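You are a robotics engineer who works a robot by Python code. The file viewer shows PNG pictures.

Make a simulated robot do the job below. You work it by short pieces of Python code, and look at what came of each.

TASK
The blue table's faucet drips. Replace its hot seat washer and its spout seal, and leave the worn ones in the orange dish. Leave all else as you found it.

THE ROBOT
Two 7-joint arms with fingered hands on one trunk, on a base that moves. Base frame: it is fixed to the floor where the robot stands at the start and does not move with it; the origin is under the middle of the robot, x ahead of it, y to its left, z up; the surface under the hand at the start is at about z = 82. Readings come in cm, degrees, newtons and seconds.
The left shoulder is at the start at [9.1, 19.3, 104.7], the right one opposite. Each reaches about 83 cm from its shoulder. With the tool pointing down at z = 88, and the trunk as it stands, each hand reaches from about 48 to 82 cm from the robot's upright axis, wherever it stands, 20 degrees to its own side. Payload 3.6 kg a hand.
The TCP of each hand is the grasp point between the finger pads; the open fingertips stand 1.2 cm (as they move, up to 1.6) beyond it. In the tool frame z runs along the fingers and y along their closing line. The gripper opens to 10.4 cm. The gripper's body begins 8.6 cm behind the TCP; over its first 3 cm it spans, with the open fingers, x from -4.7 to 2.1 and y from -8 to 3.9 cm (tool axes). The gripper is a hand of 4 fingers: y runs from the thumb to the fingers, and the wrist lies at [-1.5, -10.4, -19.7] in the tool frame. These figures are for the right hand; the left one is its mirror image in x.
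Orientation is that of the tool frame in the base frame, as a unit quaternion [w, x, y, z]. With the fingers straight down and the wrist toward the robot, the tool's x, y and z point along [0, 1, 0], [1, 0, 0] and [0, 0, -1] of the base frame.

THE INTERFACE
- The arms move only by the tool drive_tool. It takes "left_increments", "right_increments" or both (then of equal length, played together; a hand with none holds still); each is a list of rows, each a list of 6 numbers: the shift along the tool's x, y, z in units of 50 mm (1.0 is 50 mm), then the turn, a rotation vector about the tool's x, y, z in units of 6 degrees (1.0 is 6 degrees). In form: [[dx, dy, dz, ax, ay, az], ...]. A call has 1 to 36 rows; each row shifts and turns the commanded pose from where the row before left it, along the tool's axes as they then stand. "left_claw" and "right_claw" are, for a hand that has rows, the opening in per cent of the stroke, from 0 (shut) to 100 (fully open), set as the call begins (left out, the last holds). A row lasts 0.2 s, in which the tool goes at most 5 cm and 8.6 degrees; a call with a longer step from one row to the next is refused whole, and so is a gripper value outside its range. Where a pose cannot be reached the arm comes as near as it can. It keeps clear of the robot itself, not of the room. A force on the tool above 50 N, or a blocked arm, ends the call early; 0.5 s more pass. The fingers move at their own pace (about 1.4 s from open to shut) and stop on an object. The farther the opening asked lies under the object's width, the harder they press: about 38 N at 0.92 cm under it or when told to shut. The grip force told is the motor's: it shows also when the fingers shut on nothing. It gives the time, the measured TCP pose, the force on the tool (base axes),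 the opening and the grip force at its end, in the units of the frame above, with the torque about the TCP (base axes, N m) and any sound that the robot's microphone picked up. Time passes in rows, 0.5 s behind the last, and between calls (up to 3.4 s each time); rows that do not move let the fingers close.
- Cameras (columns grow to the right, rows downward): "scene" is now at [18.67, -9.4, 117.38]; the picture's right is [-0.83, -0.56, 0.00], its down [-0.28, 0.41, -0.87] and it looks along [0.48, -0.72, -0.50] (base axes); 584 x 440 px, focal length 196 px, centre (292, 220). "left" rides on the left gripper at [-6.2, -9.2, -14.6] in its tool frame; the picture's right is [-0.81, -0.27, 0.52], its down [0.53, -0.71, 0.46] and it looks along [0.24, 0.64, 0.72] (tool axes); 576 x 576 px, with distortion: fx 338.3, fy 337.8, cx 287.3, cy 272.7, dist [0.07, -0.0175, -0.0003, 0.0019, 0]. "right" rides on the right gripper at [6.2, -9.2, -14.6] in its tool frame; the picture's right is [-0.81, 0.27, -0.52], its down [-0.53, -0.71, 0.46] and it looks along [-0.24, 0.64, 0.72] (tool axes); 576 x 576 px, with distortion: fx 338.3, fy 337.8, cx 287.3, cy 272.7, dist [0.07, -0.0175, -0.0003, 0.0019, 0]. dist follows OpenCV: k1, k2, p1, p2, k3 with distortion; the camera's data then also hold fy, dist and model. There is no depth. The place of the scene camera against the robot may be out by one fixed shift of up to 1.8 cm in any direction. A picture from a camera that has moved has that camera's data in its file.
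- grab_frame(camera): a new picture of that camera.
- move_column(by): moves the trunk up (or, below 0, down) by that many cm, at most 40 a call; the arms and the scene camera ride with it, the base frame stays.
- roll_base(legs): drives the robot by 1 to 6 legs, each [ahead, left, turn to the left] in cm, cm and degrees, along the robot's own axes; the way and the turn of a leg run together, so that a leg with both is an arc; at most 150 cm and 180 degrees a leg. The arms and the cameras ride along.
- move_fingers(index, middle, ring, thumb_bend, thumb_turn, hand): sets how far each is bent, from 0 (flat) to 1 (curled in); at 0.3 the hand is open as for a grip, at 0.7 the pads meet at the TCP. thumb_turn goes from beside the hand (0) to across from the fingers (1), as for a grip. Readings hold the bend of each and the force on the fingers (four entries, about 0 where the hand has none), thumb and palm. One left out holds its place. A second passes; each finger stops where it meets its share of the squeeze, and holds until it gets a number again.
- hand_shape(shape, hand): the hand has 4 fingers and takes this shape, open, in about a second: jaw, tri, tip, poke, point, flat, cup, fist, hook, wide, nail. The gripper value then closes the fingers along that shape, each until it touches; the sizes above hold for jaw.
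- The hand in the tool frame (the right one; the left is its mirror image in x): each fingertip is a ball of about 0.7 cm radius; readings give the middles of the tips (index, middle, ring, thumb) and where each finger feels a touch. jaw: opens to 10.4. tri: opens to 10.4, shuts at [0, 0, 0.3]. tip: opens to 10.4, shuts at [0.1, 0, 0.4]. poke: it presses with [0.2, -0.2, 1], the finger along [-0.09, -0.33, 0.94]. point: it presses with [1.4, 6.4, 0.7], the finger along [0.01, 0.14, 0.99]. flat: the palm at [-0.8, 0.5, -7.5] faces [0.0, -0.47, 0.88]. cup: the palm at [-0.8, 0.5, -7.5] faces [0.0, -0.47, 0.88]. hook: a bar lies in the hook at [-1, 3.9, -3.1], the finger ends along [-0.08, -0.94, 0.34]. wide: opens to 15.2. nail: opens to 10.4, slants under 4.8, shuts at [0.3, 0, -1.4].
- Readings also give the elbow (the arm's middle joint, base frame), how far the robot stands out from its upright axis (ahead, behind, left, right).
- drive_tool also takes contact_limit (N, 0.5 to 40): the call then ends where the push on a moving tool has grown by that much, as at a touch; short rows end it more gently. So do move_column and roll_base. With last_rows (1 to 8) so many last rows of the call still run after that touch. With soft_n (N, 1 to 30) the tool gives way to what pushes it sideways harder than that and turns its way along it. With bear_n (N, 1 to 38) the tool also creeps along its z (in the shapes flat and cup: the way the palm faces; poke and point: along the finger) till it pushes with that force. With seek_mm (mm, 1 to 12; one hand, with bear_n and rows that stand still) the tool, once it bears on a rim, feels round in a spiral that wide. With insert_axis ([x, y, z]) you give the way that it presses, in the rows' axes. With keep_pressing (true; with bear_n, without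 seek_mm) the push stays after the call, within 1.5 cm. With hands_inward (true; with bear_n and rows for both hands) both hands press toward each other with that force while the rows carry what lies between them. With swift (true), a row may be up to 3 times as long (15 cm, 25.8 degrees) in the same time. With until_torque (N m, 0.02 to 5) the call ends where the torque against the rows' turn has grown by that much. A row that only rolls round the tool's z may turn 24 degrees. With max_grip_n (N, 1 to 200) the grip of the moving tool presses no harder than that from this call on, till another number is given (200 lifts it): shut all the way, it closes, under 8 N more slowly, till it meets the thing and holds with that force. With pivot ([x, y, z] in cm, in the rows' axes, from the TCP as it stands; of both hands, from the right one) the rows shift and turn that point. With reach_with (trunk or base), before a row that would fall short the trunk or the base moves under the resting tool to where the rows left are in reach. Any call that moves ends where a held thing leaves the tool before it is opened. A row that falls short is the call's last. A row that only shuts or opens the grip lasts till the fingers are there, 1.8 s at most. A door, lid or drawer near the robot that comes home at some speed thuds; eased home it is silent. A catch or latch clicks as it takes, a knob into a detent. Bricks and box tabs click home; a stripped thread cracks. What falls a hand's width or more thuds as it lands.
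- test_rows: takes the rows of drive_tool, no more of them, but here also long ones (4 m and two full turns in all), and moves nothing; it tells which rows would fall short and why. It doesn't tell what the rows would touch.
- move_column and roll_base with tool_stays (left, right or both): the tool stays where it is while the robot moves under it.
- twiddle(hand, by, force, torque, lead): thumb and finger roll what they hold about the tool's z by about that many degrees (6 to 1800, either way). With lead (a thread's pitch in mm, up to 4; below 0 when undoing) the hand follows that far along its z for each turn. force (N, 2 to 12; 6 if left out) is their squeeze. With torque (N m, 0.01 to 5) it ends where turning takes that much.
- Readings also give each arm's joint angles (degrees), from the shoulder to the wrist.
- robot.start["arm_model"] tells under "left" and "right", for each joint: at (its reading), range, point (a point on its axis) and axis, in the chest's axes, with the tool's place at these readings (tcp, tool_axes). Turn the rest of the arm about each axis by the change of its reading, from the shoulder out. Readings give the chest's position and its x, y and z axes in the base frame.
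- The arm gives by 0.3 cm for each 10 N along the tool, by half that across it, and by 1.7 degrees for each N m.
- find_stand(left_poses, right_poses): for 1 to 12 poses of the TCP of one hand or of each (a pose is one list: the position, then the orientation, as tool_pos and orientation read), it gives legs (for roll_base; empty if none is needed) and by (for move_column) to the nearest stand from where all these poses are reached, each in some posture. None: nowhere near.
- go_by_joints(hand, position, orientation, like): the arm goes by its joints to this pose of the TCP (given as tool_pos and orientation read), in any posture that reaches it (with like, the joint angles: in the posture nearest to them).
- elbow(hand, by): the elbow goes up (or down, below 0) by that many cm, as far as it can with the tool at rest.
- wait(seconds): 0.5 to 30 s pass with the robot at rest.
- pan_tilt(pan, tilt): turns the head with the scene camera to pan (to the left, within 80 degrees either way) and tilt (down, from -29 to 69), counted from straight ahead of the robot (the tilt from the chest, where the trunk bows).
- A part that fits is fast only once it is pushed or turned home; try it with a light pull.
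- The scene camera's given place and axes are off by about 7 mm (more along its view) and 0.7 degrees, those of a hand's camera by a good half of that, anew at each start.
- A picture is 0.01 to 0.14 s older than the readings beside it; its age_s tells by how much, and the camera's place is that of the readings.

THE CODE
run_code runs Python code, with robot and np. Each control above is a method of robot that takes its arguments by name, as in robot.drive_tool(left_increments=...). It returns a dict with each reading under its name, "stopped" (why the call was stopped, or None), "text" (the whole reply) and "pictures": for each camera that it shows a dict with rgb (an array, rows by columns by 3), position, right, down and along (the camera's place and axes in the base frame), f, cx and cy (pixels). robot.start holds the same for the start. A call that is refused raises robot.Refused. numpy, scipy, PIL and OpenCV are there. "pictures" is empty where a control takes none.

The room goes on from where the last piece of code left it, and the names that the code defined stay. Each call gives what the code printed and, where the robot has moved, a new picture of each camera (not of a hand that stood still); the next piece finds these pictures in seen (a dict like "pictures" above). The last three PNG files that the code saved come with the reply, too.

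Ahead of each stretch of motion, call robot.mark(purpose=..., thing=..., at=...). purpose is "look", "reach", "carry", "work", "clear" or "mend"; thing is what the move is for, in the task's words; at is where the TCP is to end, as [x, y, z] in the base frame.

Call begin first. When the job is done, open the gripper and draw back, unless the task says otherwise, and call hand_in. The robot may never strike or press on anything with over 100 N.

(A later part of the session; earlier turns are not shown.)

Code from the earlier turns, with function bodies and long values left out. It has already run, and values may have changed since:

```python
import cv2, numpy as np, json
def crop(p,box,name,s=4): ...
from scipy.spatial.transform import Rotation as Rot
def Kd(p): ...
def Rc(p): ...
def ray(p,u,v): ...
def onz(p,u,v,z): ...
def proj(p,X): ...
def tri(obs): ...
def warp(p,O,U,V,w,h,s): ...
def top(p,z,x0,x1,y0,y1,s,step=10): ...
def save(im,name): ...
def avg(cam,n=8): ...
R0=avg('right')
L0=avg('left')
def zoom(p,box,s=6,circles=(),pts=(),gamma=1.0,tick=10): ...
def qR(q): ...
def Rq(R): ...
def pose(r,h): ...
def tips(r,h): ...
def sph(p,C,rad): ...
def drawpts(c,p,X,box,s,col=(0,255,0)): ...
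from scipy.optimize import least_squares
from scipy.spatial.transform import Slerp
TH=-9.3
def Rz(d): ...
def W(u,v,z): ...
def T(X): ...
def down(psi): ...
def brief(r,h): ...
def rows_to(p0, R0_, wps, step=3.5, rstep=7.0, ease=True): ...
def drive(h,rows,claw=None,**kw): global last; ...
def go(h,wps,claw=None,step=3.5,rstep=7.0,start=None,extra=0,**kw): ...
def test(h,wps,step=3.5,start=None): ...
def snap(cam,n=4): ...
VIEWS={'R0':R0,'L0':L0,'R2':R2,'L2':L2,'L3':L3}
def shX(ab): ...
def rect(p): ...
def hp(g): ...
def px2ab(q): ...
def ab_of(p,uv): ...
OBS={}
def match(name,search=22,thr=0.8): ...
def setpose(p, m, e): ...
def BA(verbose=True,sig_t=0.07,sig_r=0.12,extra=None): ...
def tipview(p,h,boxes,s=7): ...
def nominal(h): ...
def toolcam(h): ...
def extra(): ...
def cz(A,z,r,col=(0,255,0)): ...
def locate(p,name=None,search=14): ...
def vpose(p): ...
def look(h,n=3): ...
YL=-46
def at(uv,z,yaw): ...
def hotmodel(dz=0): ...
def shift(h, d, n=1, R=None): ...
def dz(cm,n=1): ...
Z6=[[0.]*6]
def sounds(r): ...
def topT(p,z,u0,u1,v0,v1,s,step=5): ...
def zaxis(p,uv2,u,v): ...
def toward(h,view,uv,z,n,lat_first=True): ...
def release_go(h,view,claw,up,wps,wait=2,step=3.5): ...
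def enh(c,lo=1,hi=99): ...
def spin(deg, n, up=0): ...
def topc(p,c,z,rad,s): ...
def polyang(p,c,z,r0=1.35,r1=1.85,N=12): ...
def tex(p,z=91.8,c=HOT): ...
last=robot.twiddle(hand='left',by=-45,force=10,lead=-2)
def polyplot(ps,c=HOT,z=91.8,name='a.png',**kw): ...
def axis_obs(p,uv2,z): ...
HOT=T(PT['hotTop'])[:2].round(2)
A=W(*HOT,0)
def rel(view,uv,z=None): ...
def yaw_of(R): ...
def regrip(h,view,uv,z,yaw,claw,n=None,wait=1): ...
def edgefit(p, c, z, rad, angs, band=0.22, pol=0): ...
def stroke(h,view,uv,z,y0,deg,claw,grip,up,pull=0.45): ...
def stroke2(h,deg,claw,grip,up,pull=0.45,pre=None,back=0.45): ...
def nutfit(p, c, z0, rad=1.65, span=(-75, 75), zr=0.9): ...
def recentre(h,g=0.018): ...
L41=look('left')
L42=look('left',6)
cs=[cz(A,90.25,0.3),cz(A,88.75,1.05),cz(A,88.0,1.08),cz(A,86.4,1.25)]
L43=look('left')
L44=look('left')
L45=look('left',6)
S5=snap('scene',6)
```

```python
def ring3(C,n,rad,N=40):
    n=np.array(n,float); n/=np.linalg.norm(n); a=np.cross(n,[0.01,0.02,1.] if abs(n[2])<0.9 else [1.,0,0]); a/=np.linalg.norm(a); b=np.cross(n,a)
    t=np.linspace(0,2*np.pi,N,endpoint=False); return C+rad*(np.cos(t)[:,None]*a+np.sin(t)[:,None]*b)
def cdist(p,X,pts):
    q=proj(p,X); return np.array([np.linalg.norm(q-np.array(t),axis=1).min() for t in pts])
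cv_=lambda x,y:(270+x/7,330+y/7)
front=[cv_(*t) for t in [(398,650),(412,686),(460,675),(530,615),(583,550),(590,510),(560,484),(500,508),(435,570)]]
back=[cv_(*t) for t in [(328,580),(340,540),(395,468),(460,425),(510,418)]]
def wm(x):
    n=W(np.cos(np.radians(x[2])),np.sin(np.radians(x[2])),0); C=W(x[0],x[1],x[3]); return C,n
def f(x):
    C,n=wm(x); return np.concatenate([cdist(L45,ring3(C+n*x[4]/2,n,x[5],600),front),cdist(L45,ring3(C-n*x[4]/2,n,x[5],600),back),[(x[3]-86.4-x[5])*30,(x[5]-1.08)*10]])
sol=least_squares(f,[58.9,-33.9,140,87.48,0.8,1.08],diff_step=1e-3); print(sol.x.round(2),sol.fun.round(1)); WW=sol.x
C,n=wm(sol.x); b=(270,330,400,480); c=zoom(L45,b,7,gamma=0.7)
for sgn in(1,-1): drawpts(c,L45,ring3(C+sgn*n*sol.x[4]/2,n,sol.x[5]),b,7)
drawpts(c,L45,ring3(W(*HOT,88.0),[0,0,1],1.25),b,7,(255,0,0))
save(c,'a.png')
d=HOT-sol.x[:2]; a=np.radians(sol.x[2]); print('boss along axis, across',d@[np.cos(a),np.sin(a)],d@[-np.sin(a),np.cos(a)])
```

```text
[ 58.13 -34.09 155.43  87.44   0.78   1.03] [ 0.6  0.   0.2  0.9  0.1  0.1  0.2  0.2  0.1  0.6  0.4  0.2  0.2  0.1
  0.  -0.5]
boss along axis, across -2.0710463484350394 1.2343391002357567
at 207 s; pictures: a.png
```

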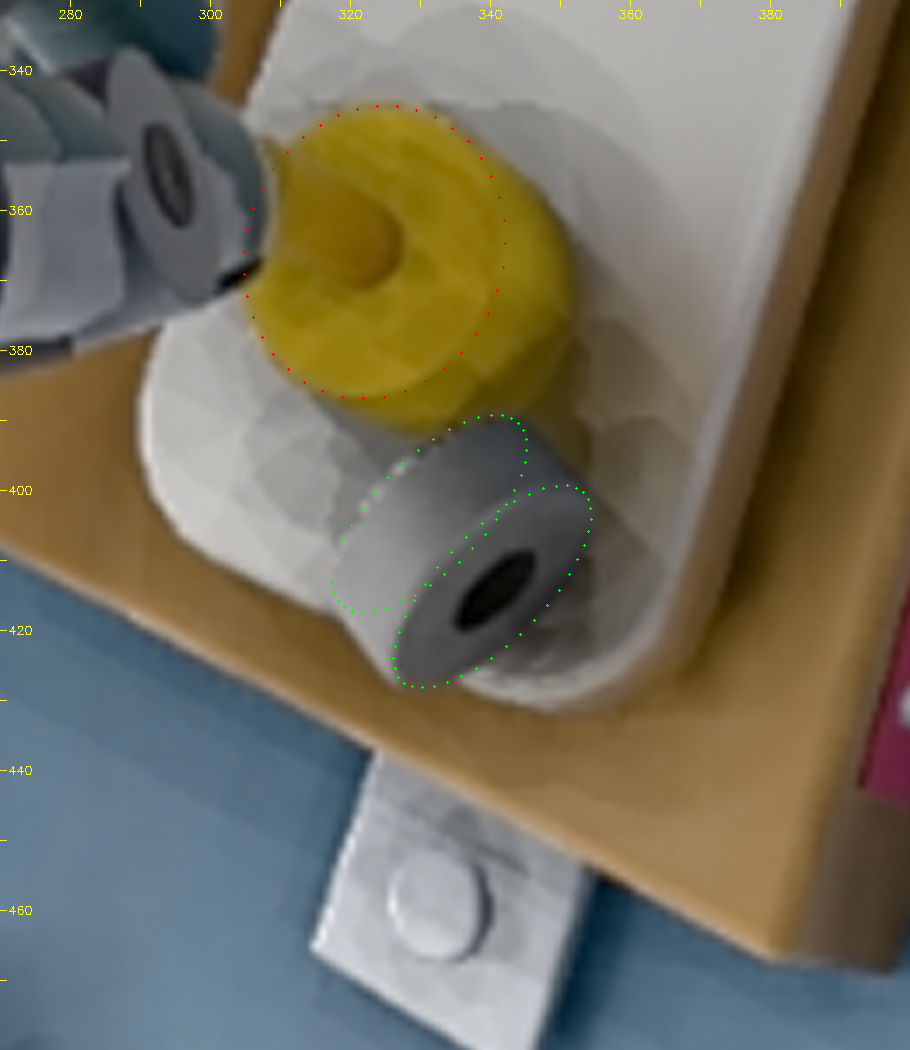

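```python
YW=WW[2]-180; xw=np.array([-np.sin(np.radians(YW)),np.cos(np.radians(YW))]); PW=WW[:2]+0.42*xw; print(PW,YW)
robot.mark(purpose="mend",thing="worn hot seat washer",at=list(W(*PW,88.3)))
go('left',[at(PW,92.2,YW),at(PW,90.1,YW)],claw=12,step=1.2,start=vpose(L45))
L46=look('left'); print(rel(L46,PW),last['left_fingertips'])
b=(260,300,380,420); c=zoom(L46,b,8,gamma=0.7)
for sgn in(1,-1): drawpts(c,L46,ring3(C+sgn*n*WW[4]/2,n,WW[5]),b,8)
save(c,'a.png')
```

```text
[ 58.30433959 -33.70431468] -24.569490449717904
left t 208.2 T [ 58.22 -33.62  90.07] yaw -24.6 tilt [-0.3 -0.2] F(tool) [0.9 0.4 0.2] tq [-0.02  0.   -0.01] gap 1.37 grip 0.1 ff [0.0, 0.0, 0.0, 0.0, 0.0, 0.0] stopped None
Lv59 n 49 med 0.08 e [-0.01  0.05  0.09  0.09 -0.06 -0.  ] vis T [ 58.23 -33.68  90.06] yaw -24.6 tilt [-0.1 -0.2]
[ 0.01  0.08 -0.  ] [[-0.03, 1.26, 0.4], [0.8, -0.32, -4.7], [2.46, -0.7, -5.57], [0.08, -1.39, 0.26]]
at 208 s; pictures: scene, left, a.png
```

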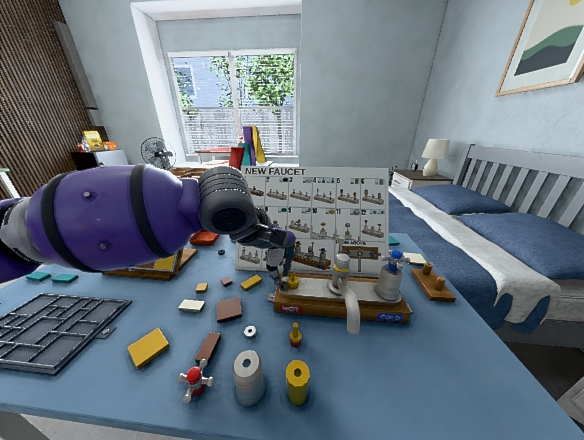

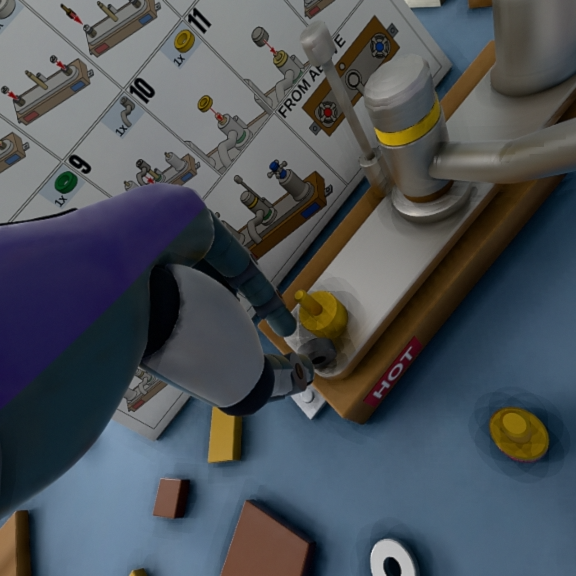

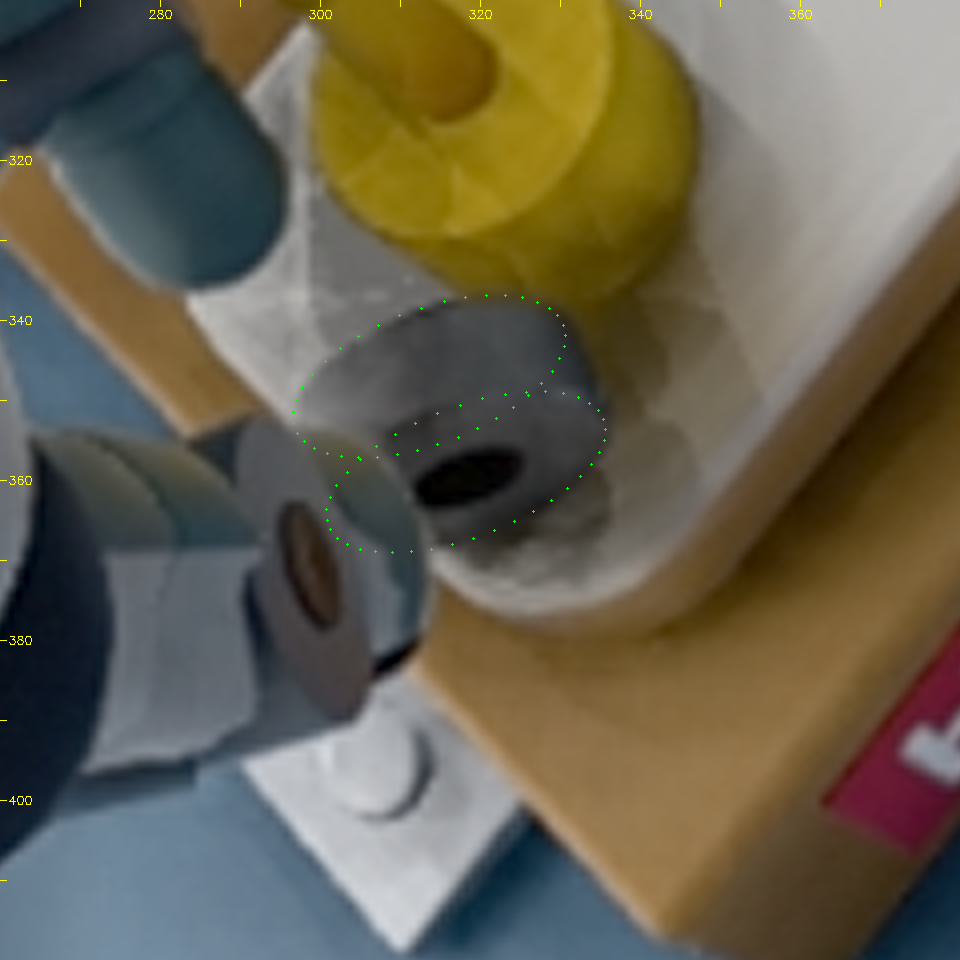

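```python
drive('left',shift('left',[0.06,0.0,-0.5],1)+dz(-1.4,3),contact_limit=2)
drive('left',Z6*2,claw=0,max_grip_n=6); print(last['left_fingertips'],last.get('left_touch'))
L47=look('left'); print(rel(L47,WW[:2],WW[3]))
b=(250,300,370,420); c=zoom(L47,b,8,gamma=0.7)
for sgn in(1,-1): drawpts(c,L47,ring3(C+sgn*n*WW[4]/2,n,WW[5]),b,8)
save(c,'a.png')
```

```text
left t 209.7 T [ 58.3  -33.66  88.79] yaw -24.6 tilt [-0.1 -0.2] F(tool) [ 0.7  1.  -1.7] tq [-0.01 -0.02 -0.01] gap 1.16 grip 0.0 ff [1.7, 0.0, 0.1, 0.0, 0.0, 0.0] stopped stopped in row 4 (left hand): the force on the tool changed by as much as was asked; the commanded pose now lies on the row's line, as far along as the tool got
left t 211.0 T [ 58.29 -33.69  88.75] yaw -24.6 tilt [-0.1 -0.2] F(tool) [-0.9 -0.2 -1.2] tq [-0.01  0.03 -0.03] gap 0.0 grip 2.7 ff [4.8, 0.0, 0.0, 0.0, 4.7, 0.1] stopped None
[[-0.07, 0.54, 0.41], [0.81, -0.33, -5.3], [2.59, -0.63, -6.17], [0.03, -1.27, 0.33]] [[-0.06, -0.03, 0.42], None, None, [0.01, -0.81, 0.34]]
Lv60 n 39 med 0.06 e [ 0.13  0.03 -0.05  0.03 -0.    0.02] vis T [ 58.35 -33.8   88.76] yaw -24.7 tilt [-0.  -0.2]
[-0.35 -0.08  1.32]
at 211 s; pictures: scene, left, a.png
```

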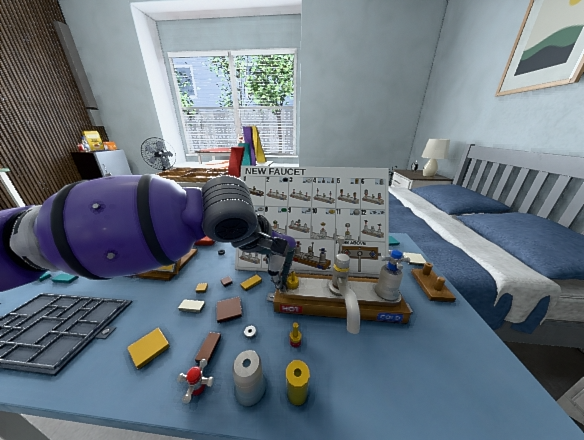

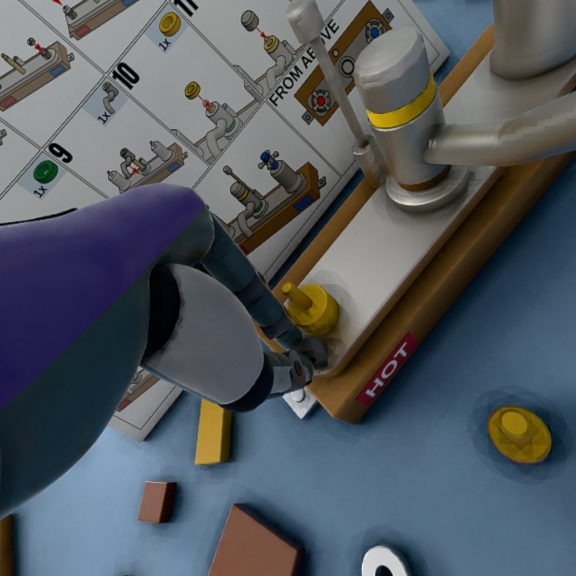

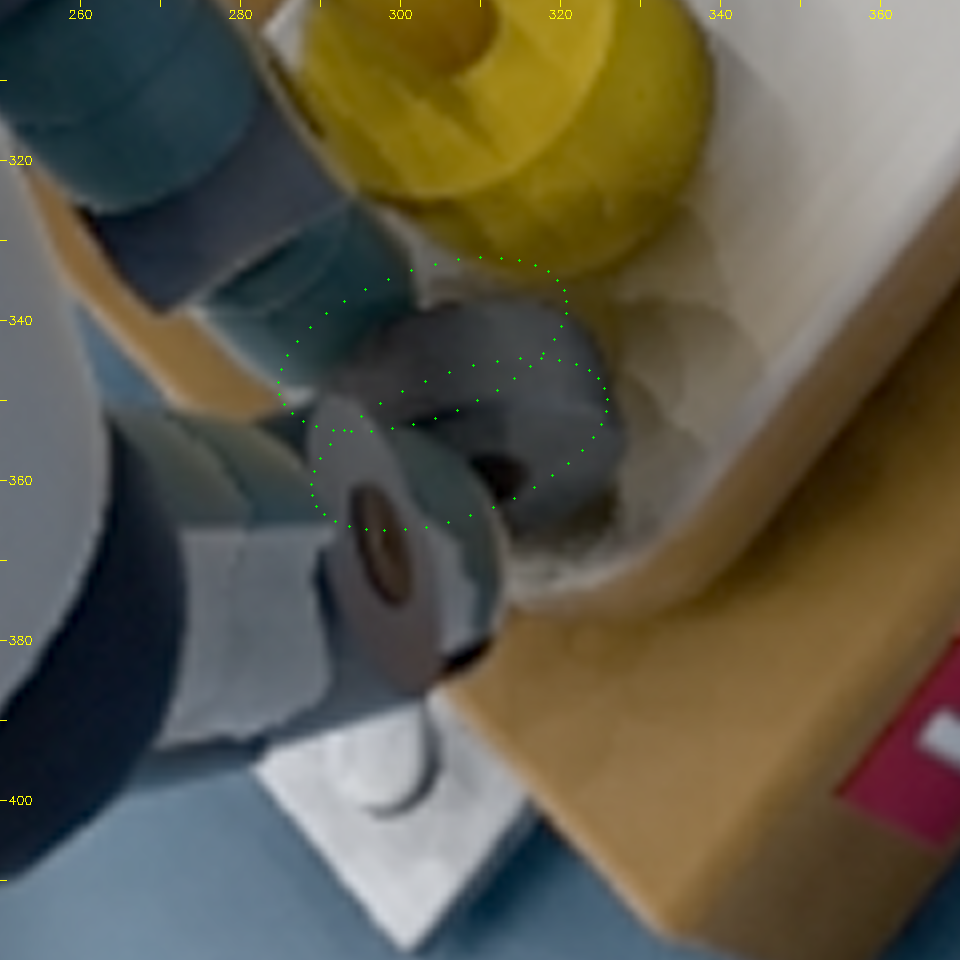

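```python
drive('left',[[0.04/5,-0.38/5,0,0,0,0]]+Z6*1+dz(-0.65,3),claw=11,contact_limit=2)
L48=look('left'); print(last['left_fingertips'],last.get('left_touch'))
b=(250,300,370,420); save(zoom(L48,b,8,gamma=0.7),'a.png')
```

```text
left t 212.5 T [ 58.05 -33.49  88.06] yaw -24.6 tilt [-0.3 -0.2] F(tool) [ 0.4 -0.1  0.1] tq [ 0.03  0.01 -0.02] gap 1.16 grip 0.0 ff [0.8, 0.0, 0.0, 0.0, 0.1, 0.0] stopped None
Lv61 n 37 med 0.08 e [ 0.11 -0.01 -0.01  0.01 -0.08  0.03] vis T [ 57.98 -33.48  88.06] yaw -24.6 tilt [-0.1 -0.2]
[[-0.1, 1.19, 0.39], [0.93, -0.27, -4.67], [2.55, -0.65, -5.56], [0.01, -1.42, 0.3]] [[-0.61, 1.79, 0.21], None, None, None]
at 213 s; pictures: scene, left, a.png
```

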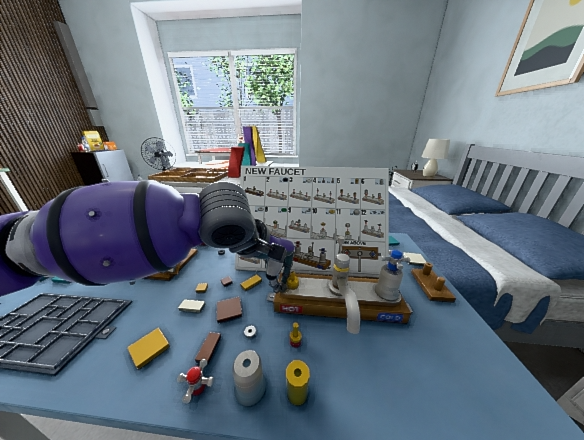

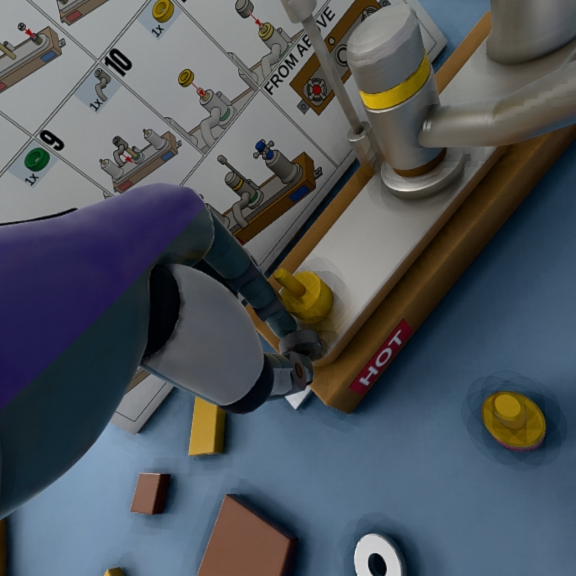

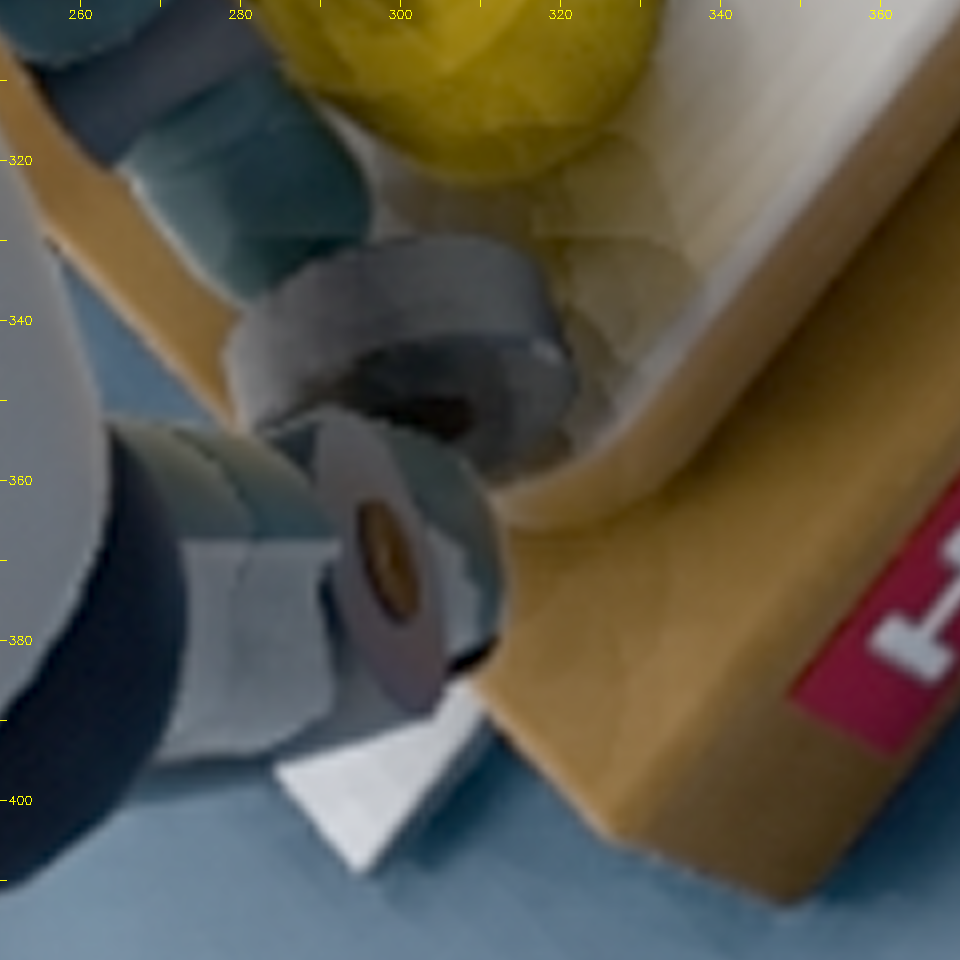

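```python
drive('left',Z6*2,claw=0,max_grip_n=7); print(last['left_fingertips'],last.get('left_touch'))
L49=look('left')
if last['left_finger forces'][0]>3 and last['left_finger forces'][4]>3:
    drive('left',dz(1,2)+dz(3.5,3),contact_limit=4); sounds(last); print(last['left_fingertips'],last.get('left_touch'))
L50=look('left')
save(np.hstack([zoom(L49,(255,310,365,410),6,gamma=0.7),zoom(L50,(255,310,365,410),6,gamma=0.7)]),'a.png')
```

```text
left t 213.8 T [ 58.05 -33.52  88.06] yaw -24.6 tilt [-0.3 -0.2] F(tool) [ 0.3 -0.3  0.1] tq [-0.04  0.01 -0.01] gap 0.24 grip 3.4 ff [3.2, 0.1, 0.0, 0.0, 3.4, 0.0] stopped None
[[-0.11, 0.88, 0.51], [0.91, -0.26, -5.3], [2.48, -0.67, -6.08], [-0.03, -0.98, 0.34]] [[0.0, 0.43, 0.32], None, None, [0.15, -0.44, 0.27]]
Lv62 n 38 med 0.07 e [ 0.11 -0.01 -0.01  0.02 -0.06  0.04] vis T [ 57.98 -33.51  88.06] yaw -24.6 tilt [-0.1 -0.2]
left t 216.0 T [ 58.06 -33.56  92.65] yaw -24.6 tilt [-0.1 -0.2] F(tool) [ 0.   0.4 -0.1] tq [ 0.01  0.04 -0.01] gap 0.22 grip 2.8 ff [3.4, 0.0, 0.1, 0.0, 3.4, 0.0] stopped None
[[-0.11, 0.88, 0.51], [0.88, -0.29, -5.37], [2.52, -0.61, -6.09], [-0.03, -0.98, 0.34]] [[-0.01, 0.42, 0.41], None, None, [0.08, -0.43, 0.31]]
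Lv63 n 61 med 0.06 e [ 0.08  0.03  0.05  0.01 -0.04 -0.07] vis T [ 58.03 -33.55  92.65] yaw -24.6 tilt [-0.1 -0.2]
at 216 s; pictures: scene, left, a.png
```

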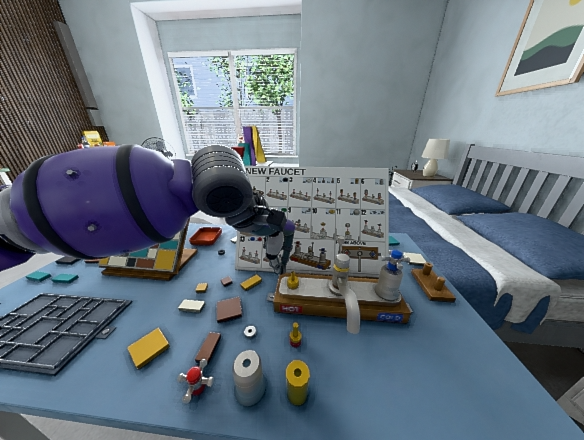

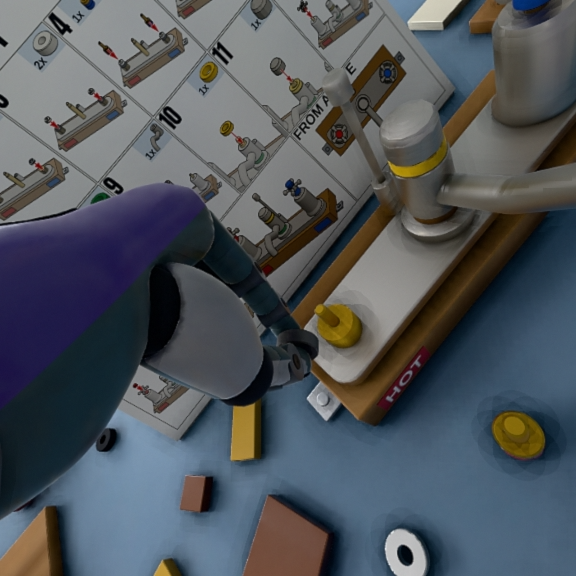

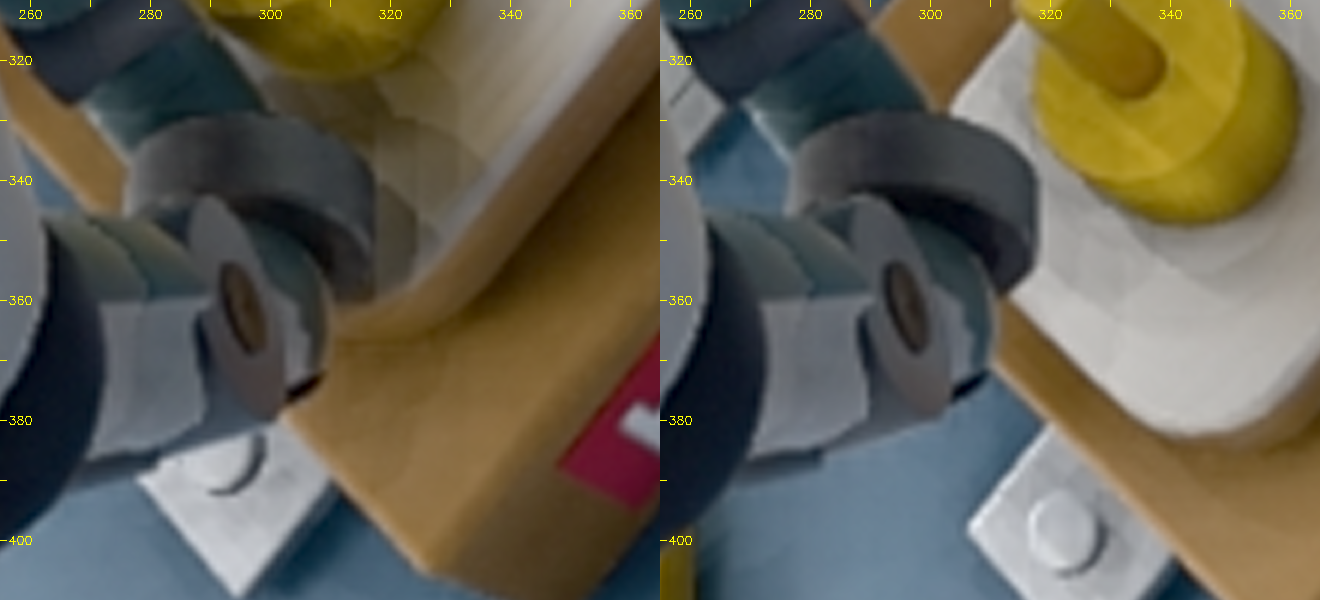

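```python
save(zoom(VIEWS['Lv24'],(0,90,220,230),6,gamma=0.8),'a.png')
save(zoom(L0,(330,110,470,290),6,gamma=0.8),'b.png')
save(zoom(R0,(0,0,230,170),6,gamma=0.8),'c.png')
```

```text
at 216 s; pictures: a.png, b.png, c.png
```

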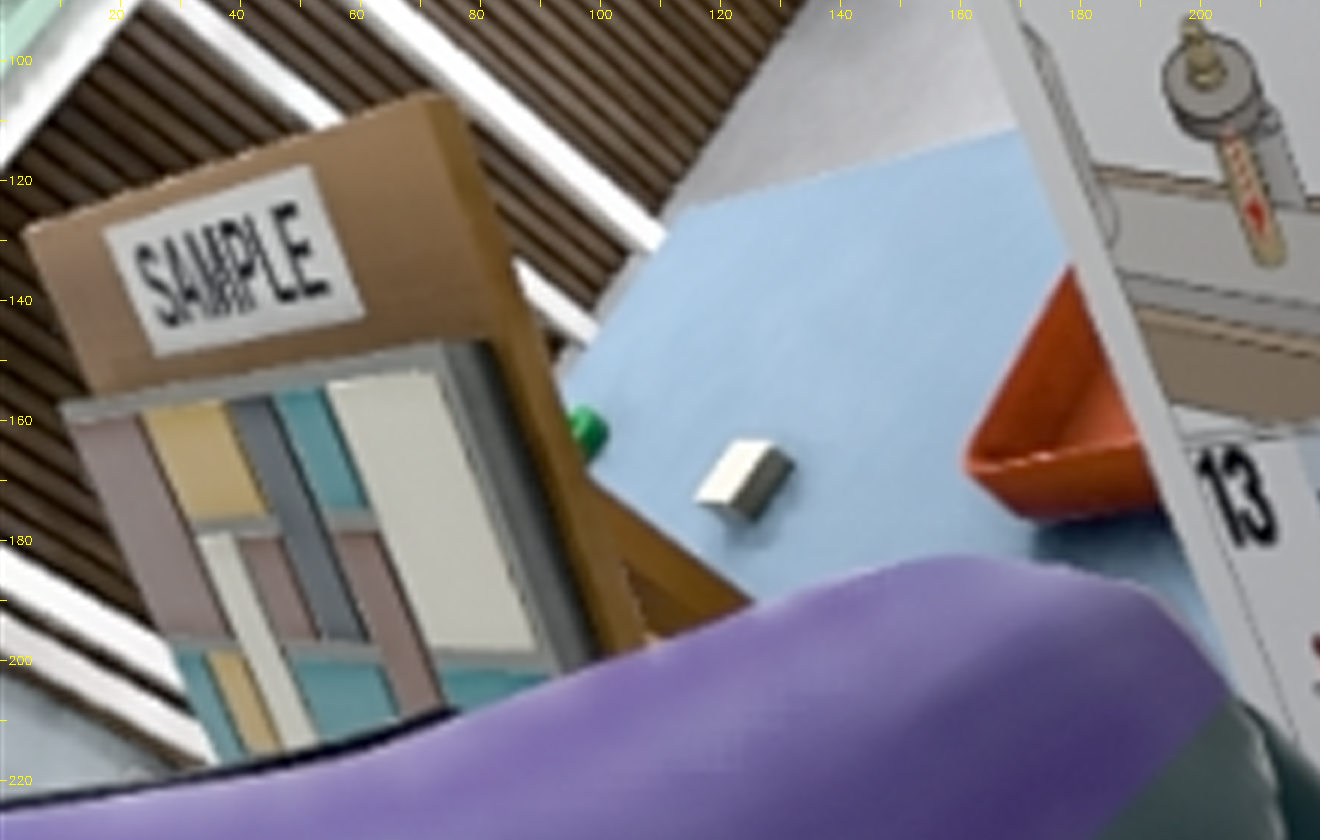

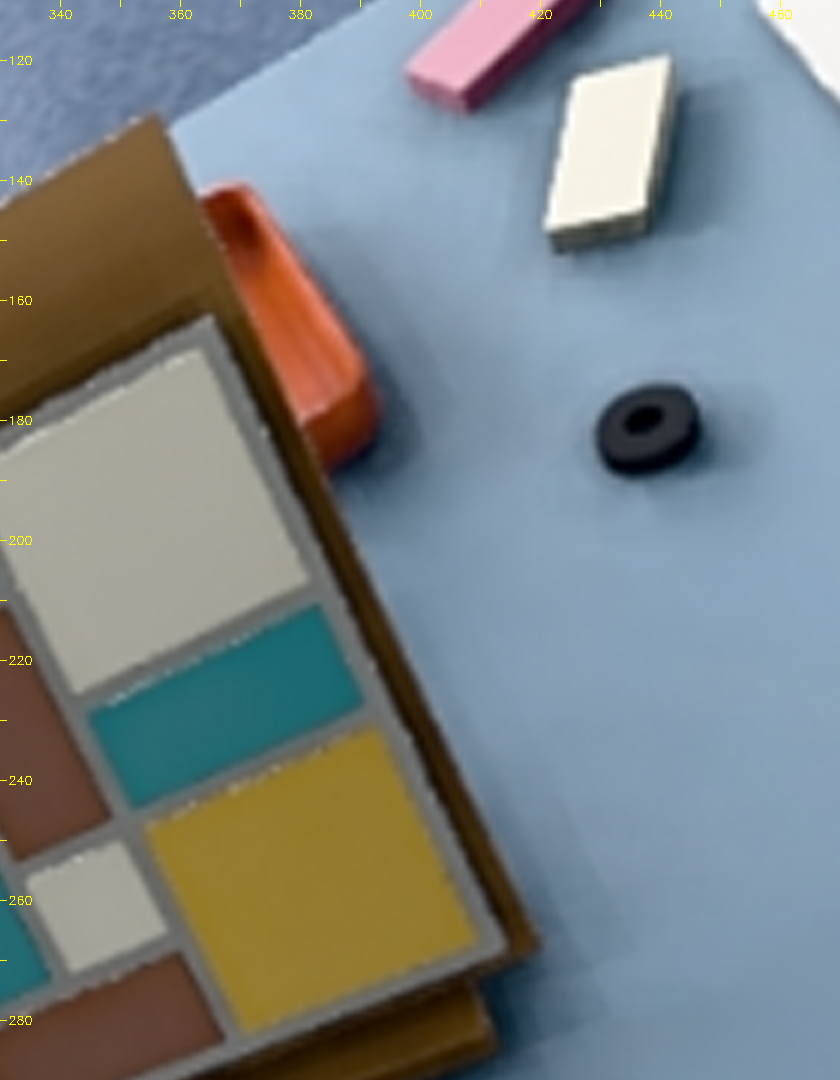

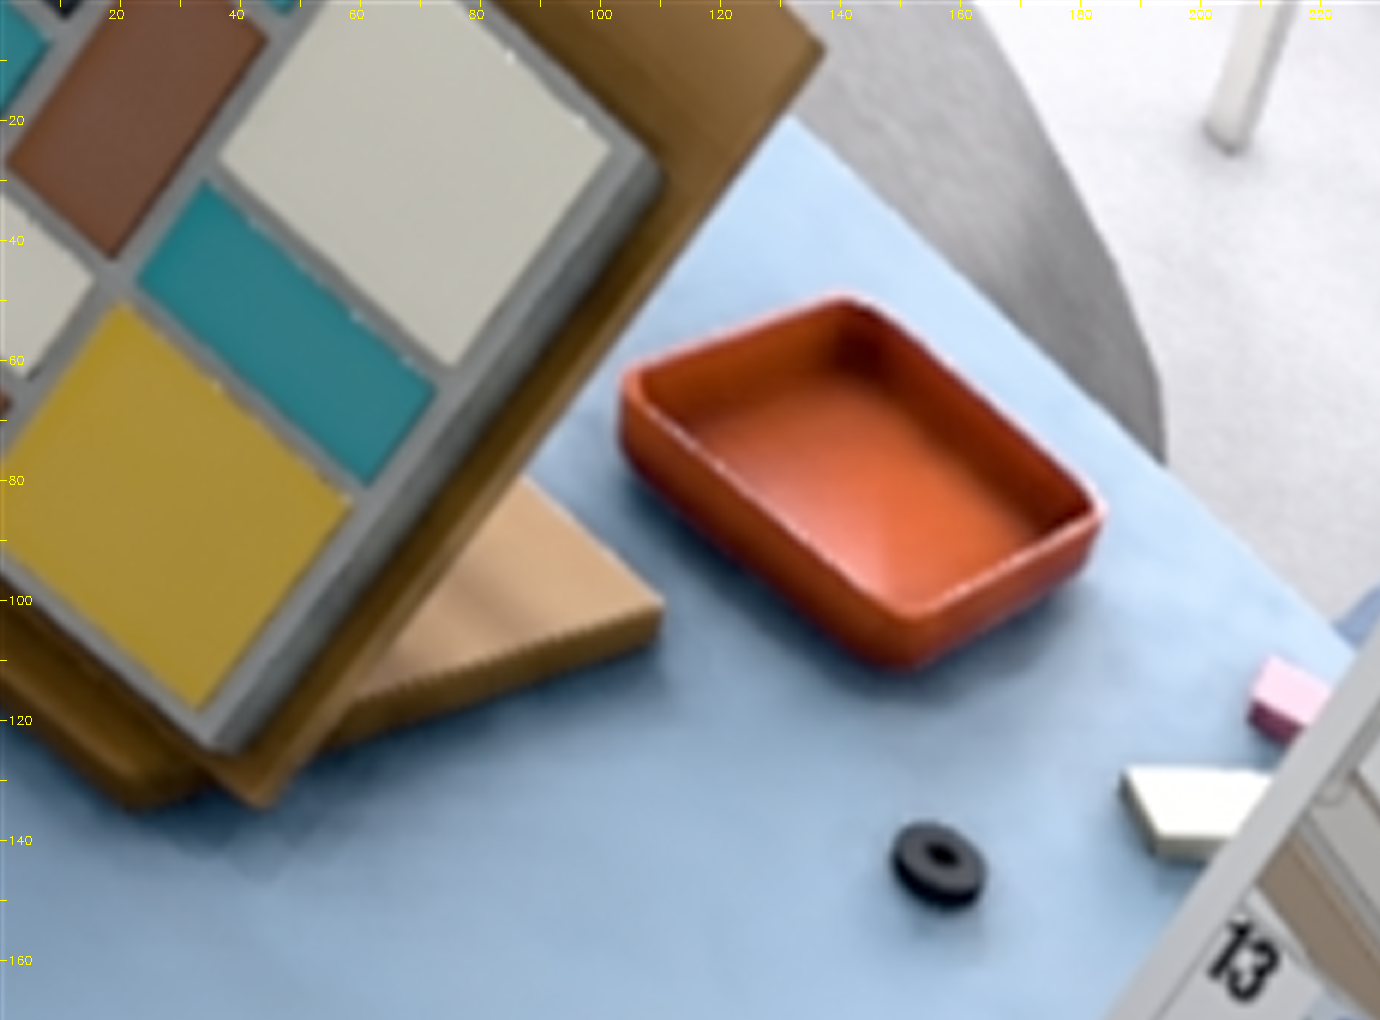

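```python
V24=VIEWS['Lv24']
def tt(*o):
    X,e=tri(o); return T(X).round(2),e
print('sample top right',tt((V24,72,105.5),(L0,356,129),(R0,137,8)))
print('sample bottom right',tt((L0,420,267),(R0,43,134)))
print('washer top',tt((L0,437.6,180),(R0,156.5,142.5)), T(onz(L0,437.6,180,82.78)),T(onz(R0,156.5,142.5,82.78)))
print('dish near-right',tt((L0,390,172),(R0,151,102.5)),'far-right',tt((L0,370,141),(R0,183,85)),'near-left',tt((V24,161,167),(R0,104,64)))
print('far-left',T(onz(R0,141,49,84.8)))
print('green',T(onz(L0,207,259,82.8)),T(onz(V24,97,160,82.8)))
save(zoom(L50,(70,410,150,470),10,gamma=0.7),'a.png')
```

```text
sample top right (array([75.82, -5.47, 97.36]), [0.06, 0.04, 0.08])
sample bottom right (array([64.19, -5.06, 83.45]), [0.03, 0.03])
washer top (array([ 76.18, -11.88,  82.9 ]), [0.03, 0.03]) [ 76.33359476 -11.90858228  82.78      ] [ 76.26435964 -11.82597371  82.78      ]
dish near-right (array([80.64, -7.03, 84.25]), [0.08, 0.08]) far-right (array([89.29, -6.5 , 84.29]), [0.03, 0.03]) near-left (array([80.37,  0.93, 84.01]), [0.07, 0.07])
far-left [88.00134987  0.95614932 84.8       ]
green [85.54333603 30.02846994 82.8       ] [85.68229126 29.62697183 82.8       ]
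at 216 s; pictures: a.png
```

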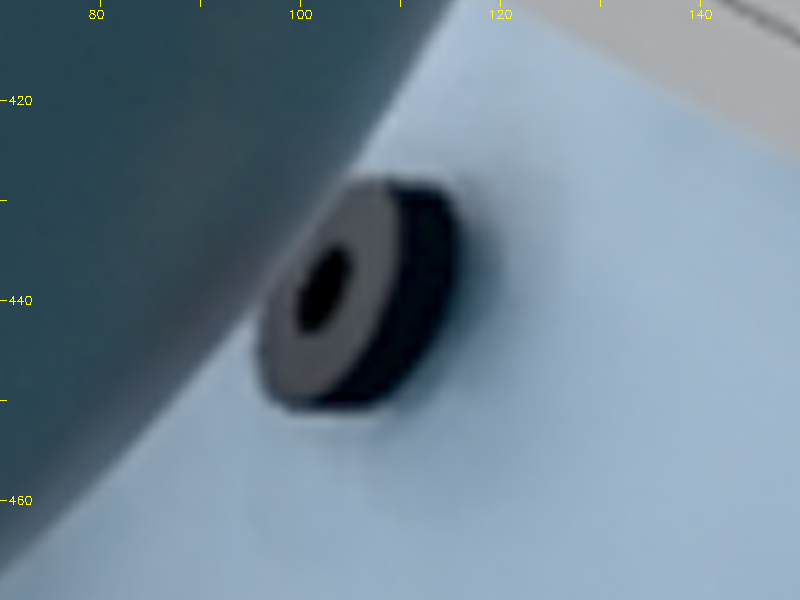

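```python
HS=[((1.5,-10.4,-19.7),6),((1.5,-7.1,-15.3),4.3),((1.3,-4.5,-11.8),4.2),((1.3,-1,-9),4),((1.3,2,-7),3.3),((0,-5,-7),2.5),((-6.2,-9.2,-14.6),3),((-4,-10,-18),2.5),((0,-3,-2.5),1.3),((0,3,-2.5),1.2)]
def slab(p0,e1,e2,n1=25,n2=25): return np.array([np.array(p0)+a*np.array(e1)+b*np.array(e2) for a in np.linspace(0,1,n1) for b in np.linspace(0,1,n2)])
OB={'sample':np.vstack([slab((64.2+d,-5.3,83.45),(11.6,0,13.9),(0,23,0)) for d in(-1.5,0,1)]),
    'sheet':np.array([T(shX([a,b])) for a in np.linspace(-0.3,42.3,43) for b in np.linspace(-0.3,30.7,32)])}
def tilted(yaw,pitch):  # pitch>0: fingers lean back toward the wrist's side, wrist comes over the TCP
    return down(yaw)@Rot.from_euler('x',pitch,degrees=True).as_matrix()
def clear(pT,R,h='left'):
    out={}
    for k,Q in OB.items():
        out[k]=round(min(np.linalg.norm(Q-(pT+Rz(-TH)@R@(np.array(c)*[1 if h=='left' else -1,1,1])),axis=1).min()-r_ for c,r_ in HS),1)
    return out
print(Rz(-TH)@tilted(0,15)@np.array([1.5,-10.4,-19.7]))
for yaw in(0,15,30,45):
    for pitch in(0,10,20):
        print(yaw,pitch,clear(np.array([86,-3.5,84.6]),tilted(yaw,pitch)))
for yaw in(-15,0,10,20,30): print('washer',yaw,clear(np.array([76.25,-11.85,82.4]),down(yaw)))
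print(T(list(last['robot x, y, heading'][:2])+[0]),last['robot x, y, heading'])
```

```text
[-4.9468934   1.5        21.72045685]
0 0 {'sample': np.float64(-1.0), 'sheet': np.float64(5.9)}
0 10 {'sample': np.float64(1.7), 'sheet': np.float64(5.9)}
0 20 {'sample': np.float64(4.5), 'sheet': np.float64(6.2)}
15 0 {'sample': np.float64(-1.1), 'sheet': np.float64(3.7)}
15 10 {'sample': np.float64(1.5), 'sheet': np.float64(4.7)}
15 20 {'sample': np.float64(4.2), 'sheet': np.float64(6.1)}
30 0 {'sample': np.float64(-0.8), 'sheet': np.float64(2.8)}
30 10 {'sample': np.float64(1.6), 'sheet': np.float64(4.6)}
30 20 {'sample': np.float64(4.0), 'sheet': np.float64(6.7)}
45 0 {'sample': np.float64(0.3), 'sheet': np.float64(2.9)}
45 10 {'sample': np.float64(1.9), 'sheet': np.float64(5.4)}
45 20 {'sample': np.float64(3.9), 'sheet': np.float64(7.9)}
washer -15 {'sample': np.float64(-0.0), 'sheet': np.float64(4.4)}
washer 0 {'sample': np.float64(1.1), 'sheet': np.float64(4.1)}
washer 10 {'sample': np.float64(1.9), 'sheet': np.float64(3.4)}
washer 20 {'sample': np.float64(2.1), 'sheet': np.float64(2.5)}
washer 30 {'sample': np.float64(2.3), 'sheet': np.float64(1.7)}
[ -0.20083015 -39.55234212   0.        ] [-6.59, -39.0, -9.0]
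at 216 s; pictures: none, as the robot has not moved
```

```python
robot.mark(purpose="look",thing="orange dish",at=list(pose(last,'left')[0]))
last=robot.pan_tilt(pan=0,tilt=62); brief(last,'left')
S6=snap('scene',4); print(T(S6['position']),S6['along'])
c=zoom(S6,(0,0,584,440),2,gamma=0.8)
for z,col in((82,(0,255,0)),(72,(255,255,0))):
    for u in (8,13,18):
        drawpts(c,S6,np.array([W(u,v_,z) for v_ in np.arange(-70,-10,1.)]),(0,0),2,col)
save(c,'a.png')
DISH=(86,-3.5); NW=np.array([76.25,-11.85])
ps=[list(W(*DISH,84.6))+Rq(tilted(5,17)),list(W(*DISH,92))+Rq(tilted(5,17)),list(W(*NW,82.4))+Rq(down(15))]
print(robot.find_stand(left_poses=[[float(x) for x in q] for q in ps])['text'][:400])
```

```text
left t 217.4 T [ 58.06 -33.56  92.62] yaw -24.6 tilt [-0.3 -0.2] F(tool) [ 0.1  0.5 -0.8] tq [ 0.02 -0.02 -0.  ] gap 0.22 grip 2.5 ff [3.3, 0.0, 0.0, 0.0, 3.5, 0.0] stopped None
[ 20.184013   -39.22375453 111.6       ] [ 0.4634 -0.0724 -0.8832]
legs: [[22.5, 7.5, 0.0], [0.0, 0.0, -15.0]]
by: 0.0
at 217 s; pictures: scene, a.png
```

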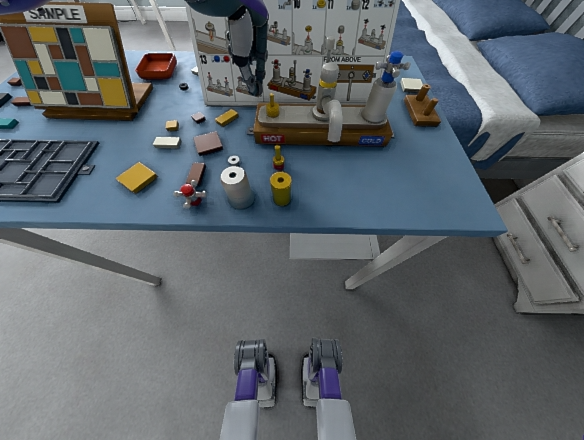

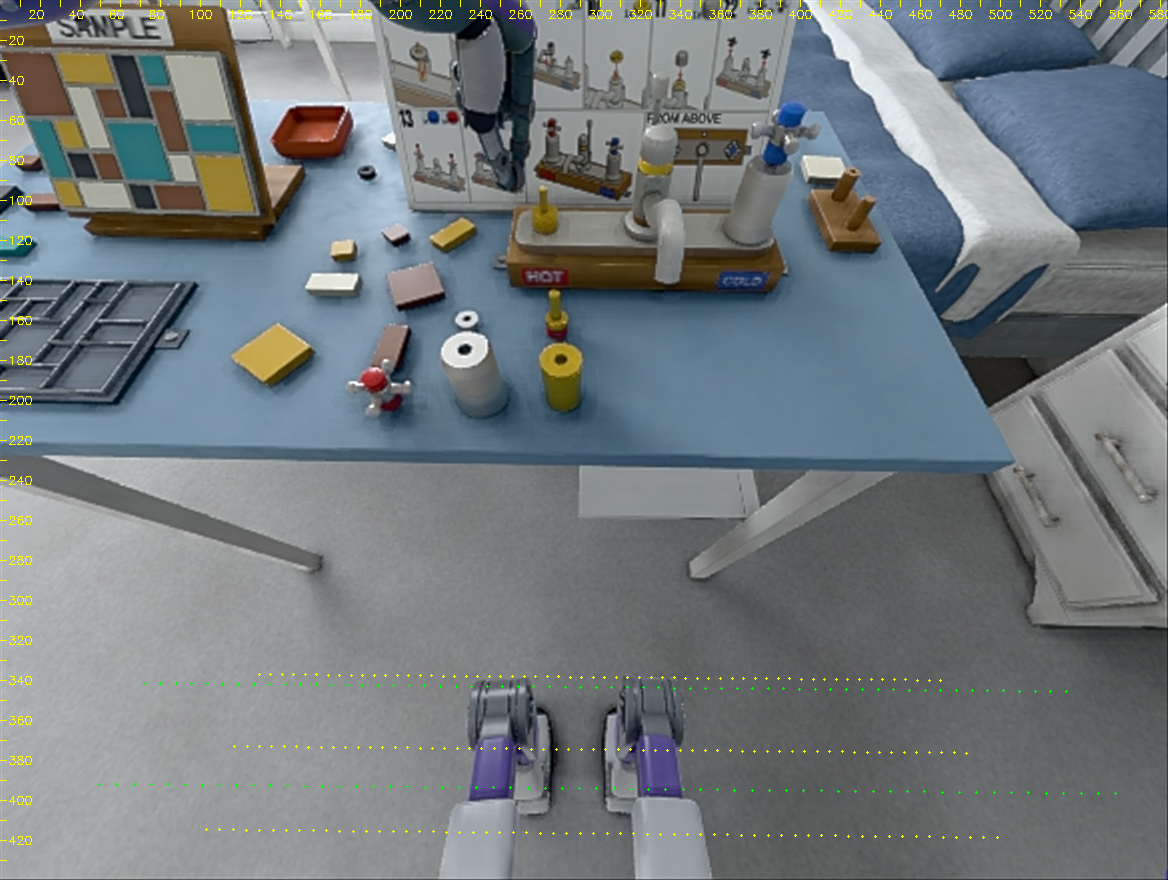

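```python
AM=robot.start['arm_model']
def FK(h,q,full=False):
    m=AM[h]; R=np.eye(3); t=np.zeros(3); pts=[]
    for a,p_,q0,qq in zip(m['axis'],m['point'],m['at'],q):
        a=np.array(a)/np.linalg.norm(a); p_=np.array(p_); pts.append(R@p_+t)
        Rj=Rot.from_rotvec(np.radians(qq-q0)*a).as_matrix(); t=R@(p_-Rj@p_)+t; R=R@Rj
    out=(R@np.array(m['tcp'])+t,R@np.array(m['tool_axes']).T)
    return out+(pts,) if full else out
def chest(base=None,r_=None):
    r_=r_ or last; c=np.array(r_['chest position']); Rch=np.array(r_['chest axes']).T
    if base is None: return c,Rch
    x,y,hd=r_['robot x, y, heading']; D=Rz(base[2]+TH-hd)
    return W(base[0],base[1],0)+D@(c-[x,y,0]),D@Rch
def IK(h,p,R,base=None,q0=None,margin=8):
    c,Rch=chest(base); pl=Rch.T@(p-c); Rl=Rch.T@R; rg=np.array(AM[h]['range']); q0=np.array(q0 if q0 is not None else last[h+'_joint angles'],float)
    lo,hi=rg[:,0]+margin,rg[:,1]-margin; q0=np.clip(q0,lo+.1,hi-.1)
    def f(q):
        a,B=FK(h,q); return np.concatenate([a-pl,Rot.from_matrix(B.T@Rl).as_rotvec()*30,(q-q0)*0.002])
    s=least_squares(f,q0,bounds=(lo,hi)); pts=FK(h,s.x,True)[2]
    return s.x.round(0),round(float(np.linalg.norm(s.fun[:6])),2),T(c+Rch@pts[3]).round(0)
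for base in((14,-32,0),(18,-32,0),(18,-34,-10),(20,-32,-10)):
    print(base)
    for p_,R_ in((W(*DISH,84.6),tilted(5,15)),(W(*DISH,90),tilted(5,15)),(W(80,-10,96),tilted(10,8)),(W(*NW,82.4),down(15))):
        print('  ',IK('left',p_,R_,base))
```

```text
(14, -32, 0)
   (array([126.,  28., -85.,  39.,  80., -72.,  16.]), 0.0, array([ 52.,  -0., 105.]))
   (array([131.,  26., -84.,  35.,  81., -77.,  14.]), 0.0, array([ 52.,  -1., 107.]))
   (array([139.,  40., -87.,  77.,  76., -83.,  47.]), 0.0, array([ 48.,   5., 110.]))
   (array([124.,  47., -92., 101.,  53., -75.,  75.]), 0.0, array([ 47.,   8., 104.]))
(18, -32, 0)
   (array([127.,  40., -88.,  61.,  80., -73.,  28.]), 0.0, array([ 53.,   5., 105.]))
   (array([132.,  39., -87.,  59.,  81., -79.,  26.]), 0.0, array([ 53.,   5., 107.]))
   (array([139.,  46., -87.,  89.,  76., -85.,  53.]), 0.0, array([ 50.,   8., 110.]))
   (array([124.,  52., -92., 112.,  51., -79.,  79.]), 0.0, array([ 49.,  10., 104.]))
(18, -34, -10)
   (array([127.,  59., -89.,  71.,  80., -73.,  28.]), 0.0, array([ 53.,   5., 105.]))
   (array([133.,  58., -87.,  69.,  81., -80.,  26.]), 0.0, array([ 53.,   5., 107.]))
   (array([140.,  64., -86.,  97.,  75., -88.,  51.]), 0.0, array([ 51.,   7., 109.]))
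   (array([124.,  71., -92., 119.,  51., -77.,  78.]), 0.0, array([ 48.,  10., 104.]))
(20, -32, -10)
   (array([128.,  62., -90.,  79.,  79., -74.,  34.]), 0.0, array([ 54.,   8., 105.]))
   (array([133.,  61., -88.,  78.,  80., -81.,  32.]), 0.0, array([ 54.,   8., 107.]))
   (array([140.,  65., -85., 103.,  76., -90.,  56.]), 0.0, array([ 52.,   9., 109.]))
   (array([124.,  71., -92., 124.,  50., -81.,  83.]), 0.0, array([ 50.,  11., 104.]))
at 217 s; pictures: none, as the robot has not moved
```

```python
def pathclear(start,wps,h='left',n=8):
    Ps=[start]+list(wps); worst={}
    for a,b in zip(Ps[:-1],Ps[1:]):
        sl=Slerp([0,1],Rot.from_matrix([a[1],b[1]]))
        for s in np.linspace(0,1,n):
            for k,v_ in clear(T(a[0]*(1-s)+b[0]*s),sl(s).as_matrix(),h).items(): worst[k]=min(worst.get(k,99),float(v_))
    return worst
p1=(W(58,-16,99),down(5)); p2=(W(75,-12,99),down(5)); p3=(W(85,-5,97),tilted(5,15)); p4=(W(*DISH,90),tilted(5,15)); p5=(W(*DISH,84.6),tilted(5,15))
print(pathclear(vpose(L50),[p1,p2]),pathclear(p2,[p3,p4,p5]))
robot.mark(purpose="carry",thing="worn hot seat washer",at=list(W(*DISH,84.6)))
go('left',[p1],start=vpose(L50),claw=0,max_grip_n=10)
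last=robot.roll_base(legs=[[17,4,0]]); brief(last,'left'); print(T(list(last['robot x, y, heading'][:2])+[0]),last['robot x, y, heading'],last['stands out'])
L51=look('left')
```

```text
{'sample': 6.6, 'sheet': 5.7} {'sample': 3.0, 'sheet': 5.2}
left t 219.4 T [ 57.86 -16.07  98.99] yaw 4.9 tilt [0.2 0. ] F(tool) [ 0.4 -0.4 -0. ] tq [-0.   -0.01 -0.01] gap 0.23 grip 4.4 ff [4.1, 0.0, 0.0, 0.0, 4.2, 0.1] stopped None
left t 221.3 T [ 74.97 -11.77  98.96] yaw 4.9 tilt [0.1 0.1] F(tool) [ 0.7 -0.1  0.4] tq [-0.   -0.02 -0.03] gap 0.23 grip 4.4 ff [4.1, 0.1, 0.1, 0.0, 4.2, 0.1] stopped None
[ 17.00650621 -35.0422894    0.        ] [11.12, -37.33, -9.0] [62.1, 28.9, 50.2, 56.3]
Lv64 n 14 med 0.18 e [-0.01 -0.22  0.16 -0.07 -0.08  0.1 ] vis T [ 74.92 -11.88  98.96] yaw 4.9 tilt [0.1 0.2]
at 221 s; pictures: scene, right, left
```

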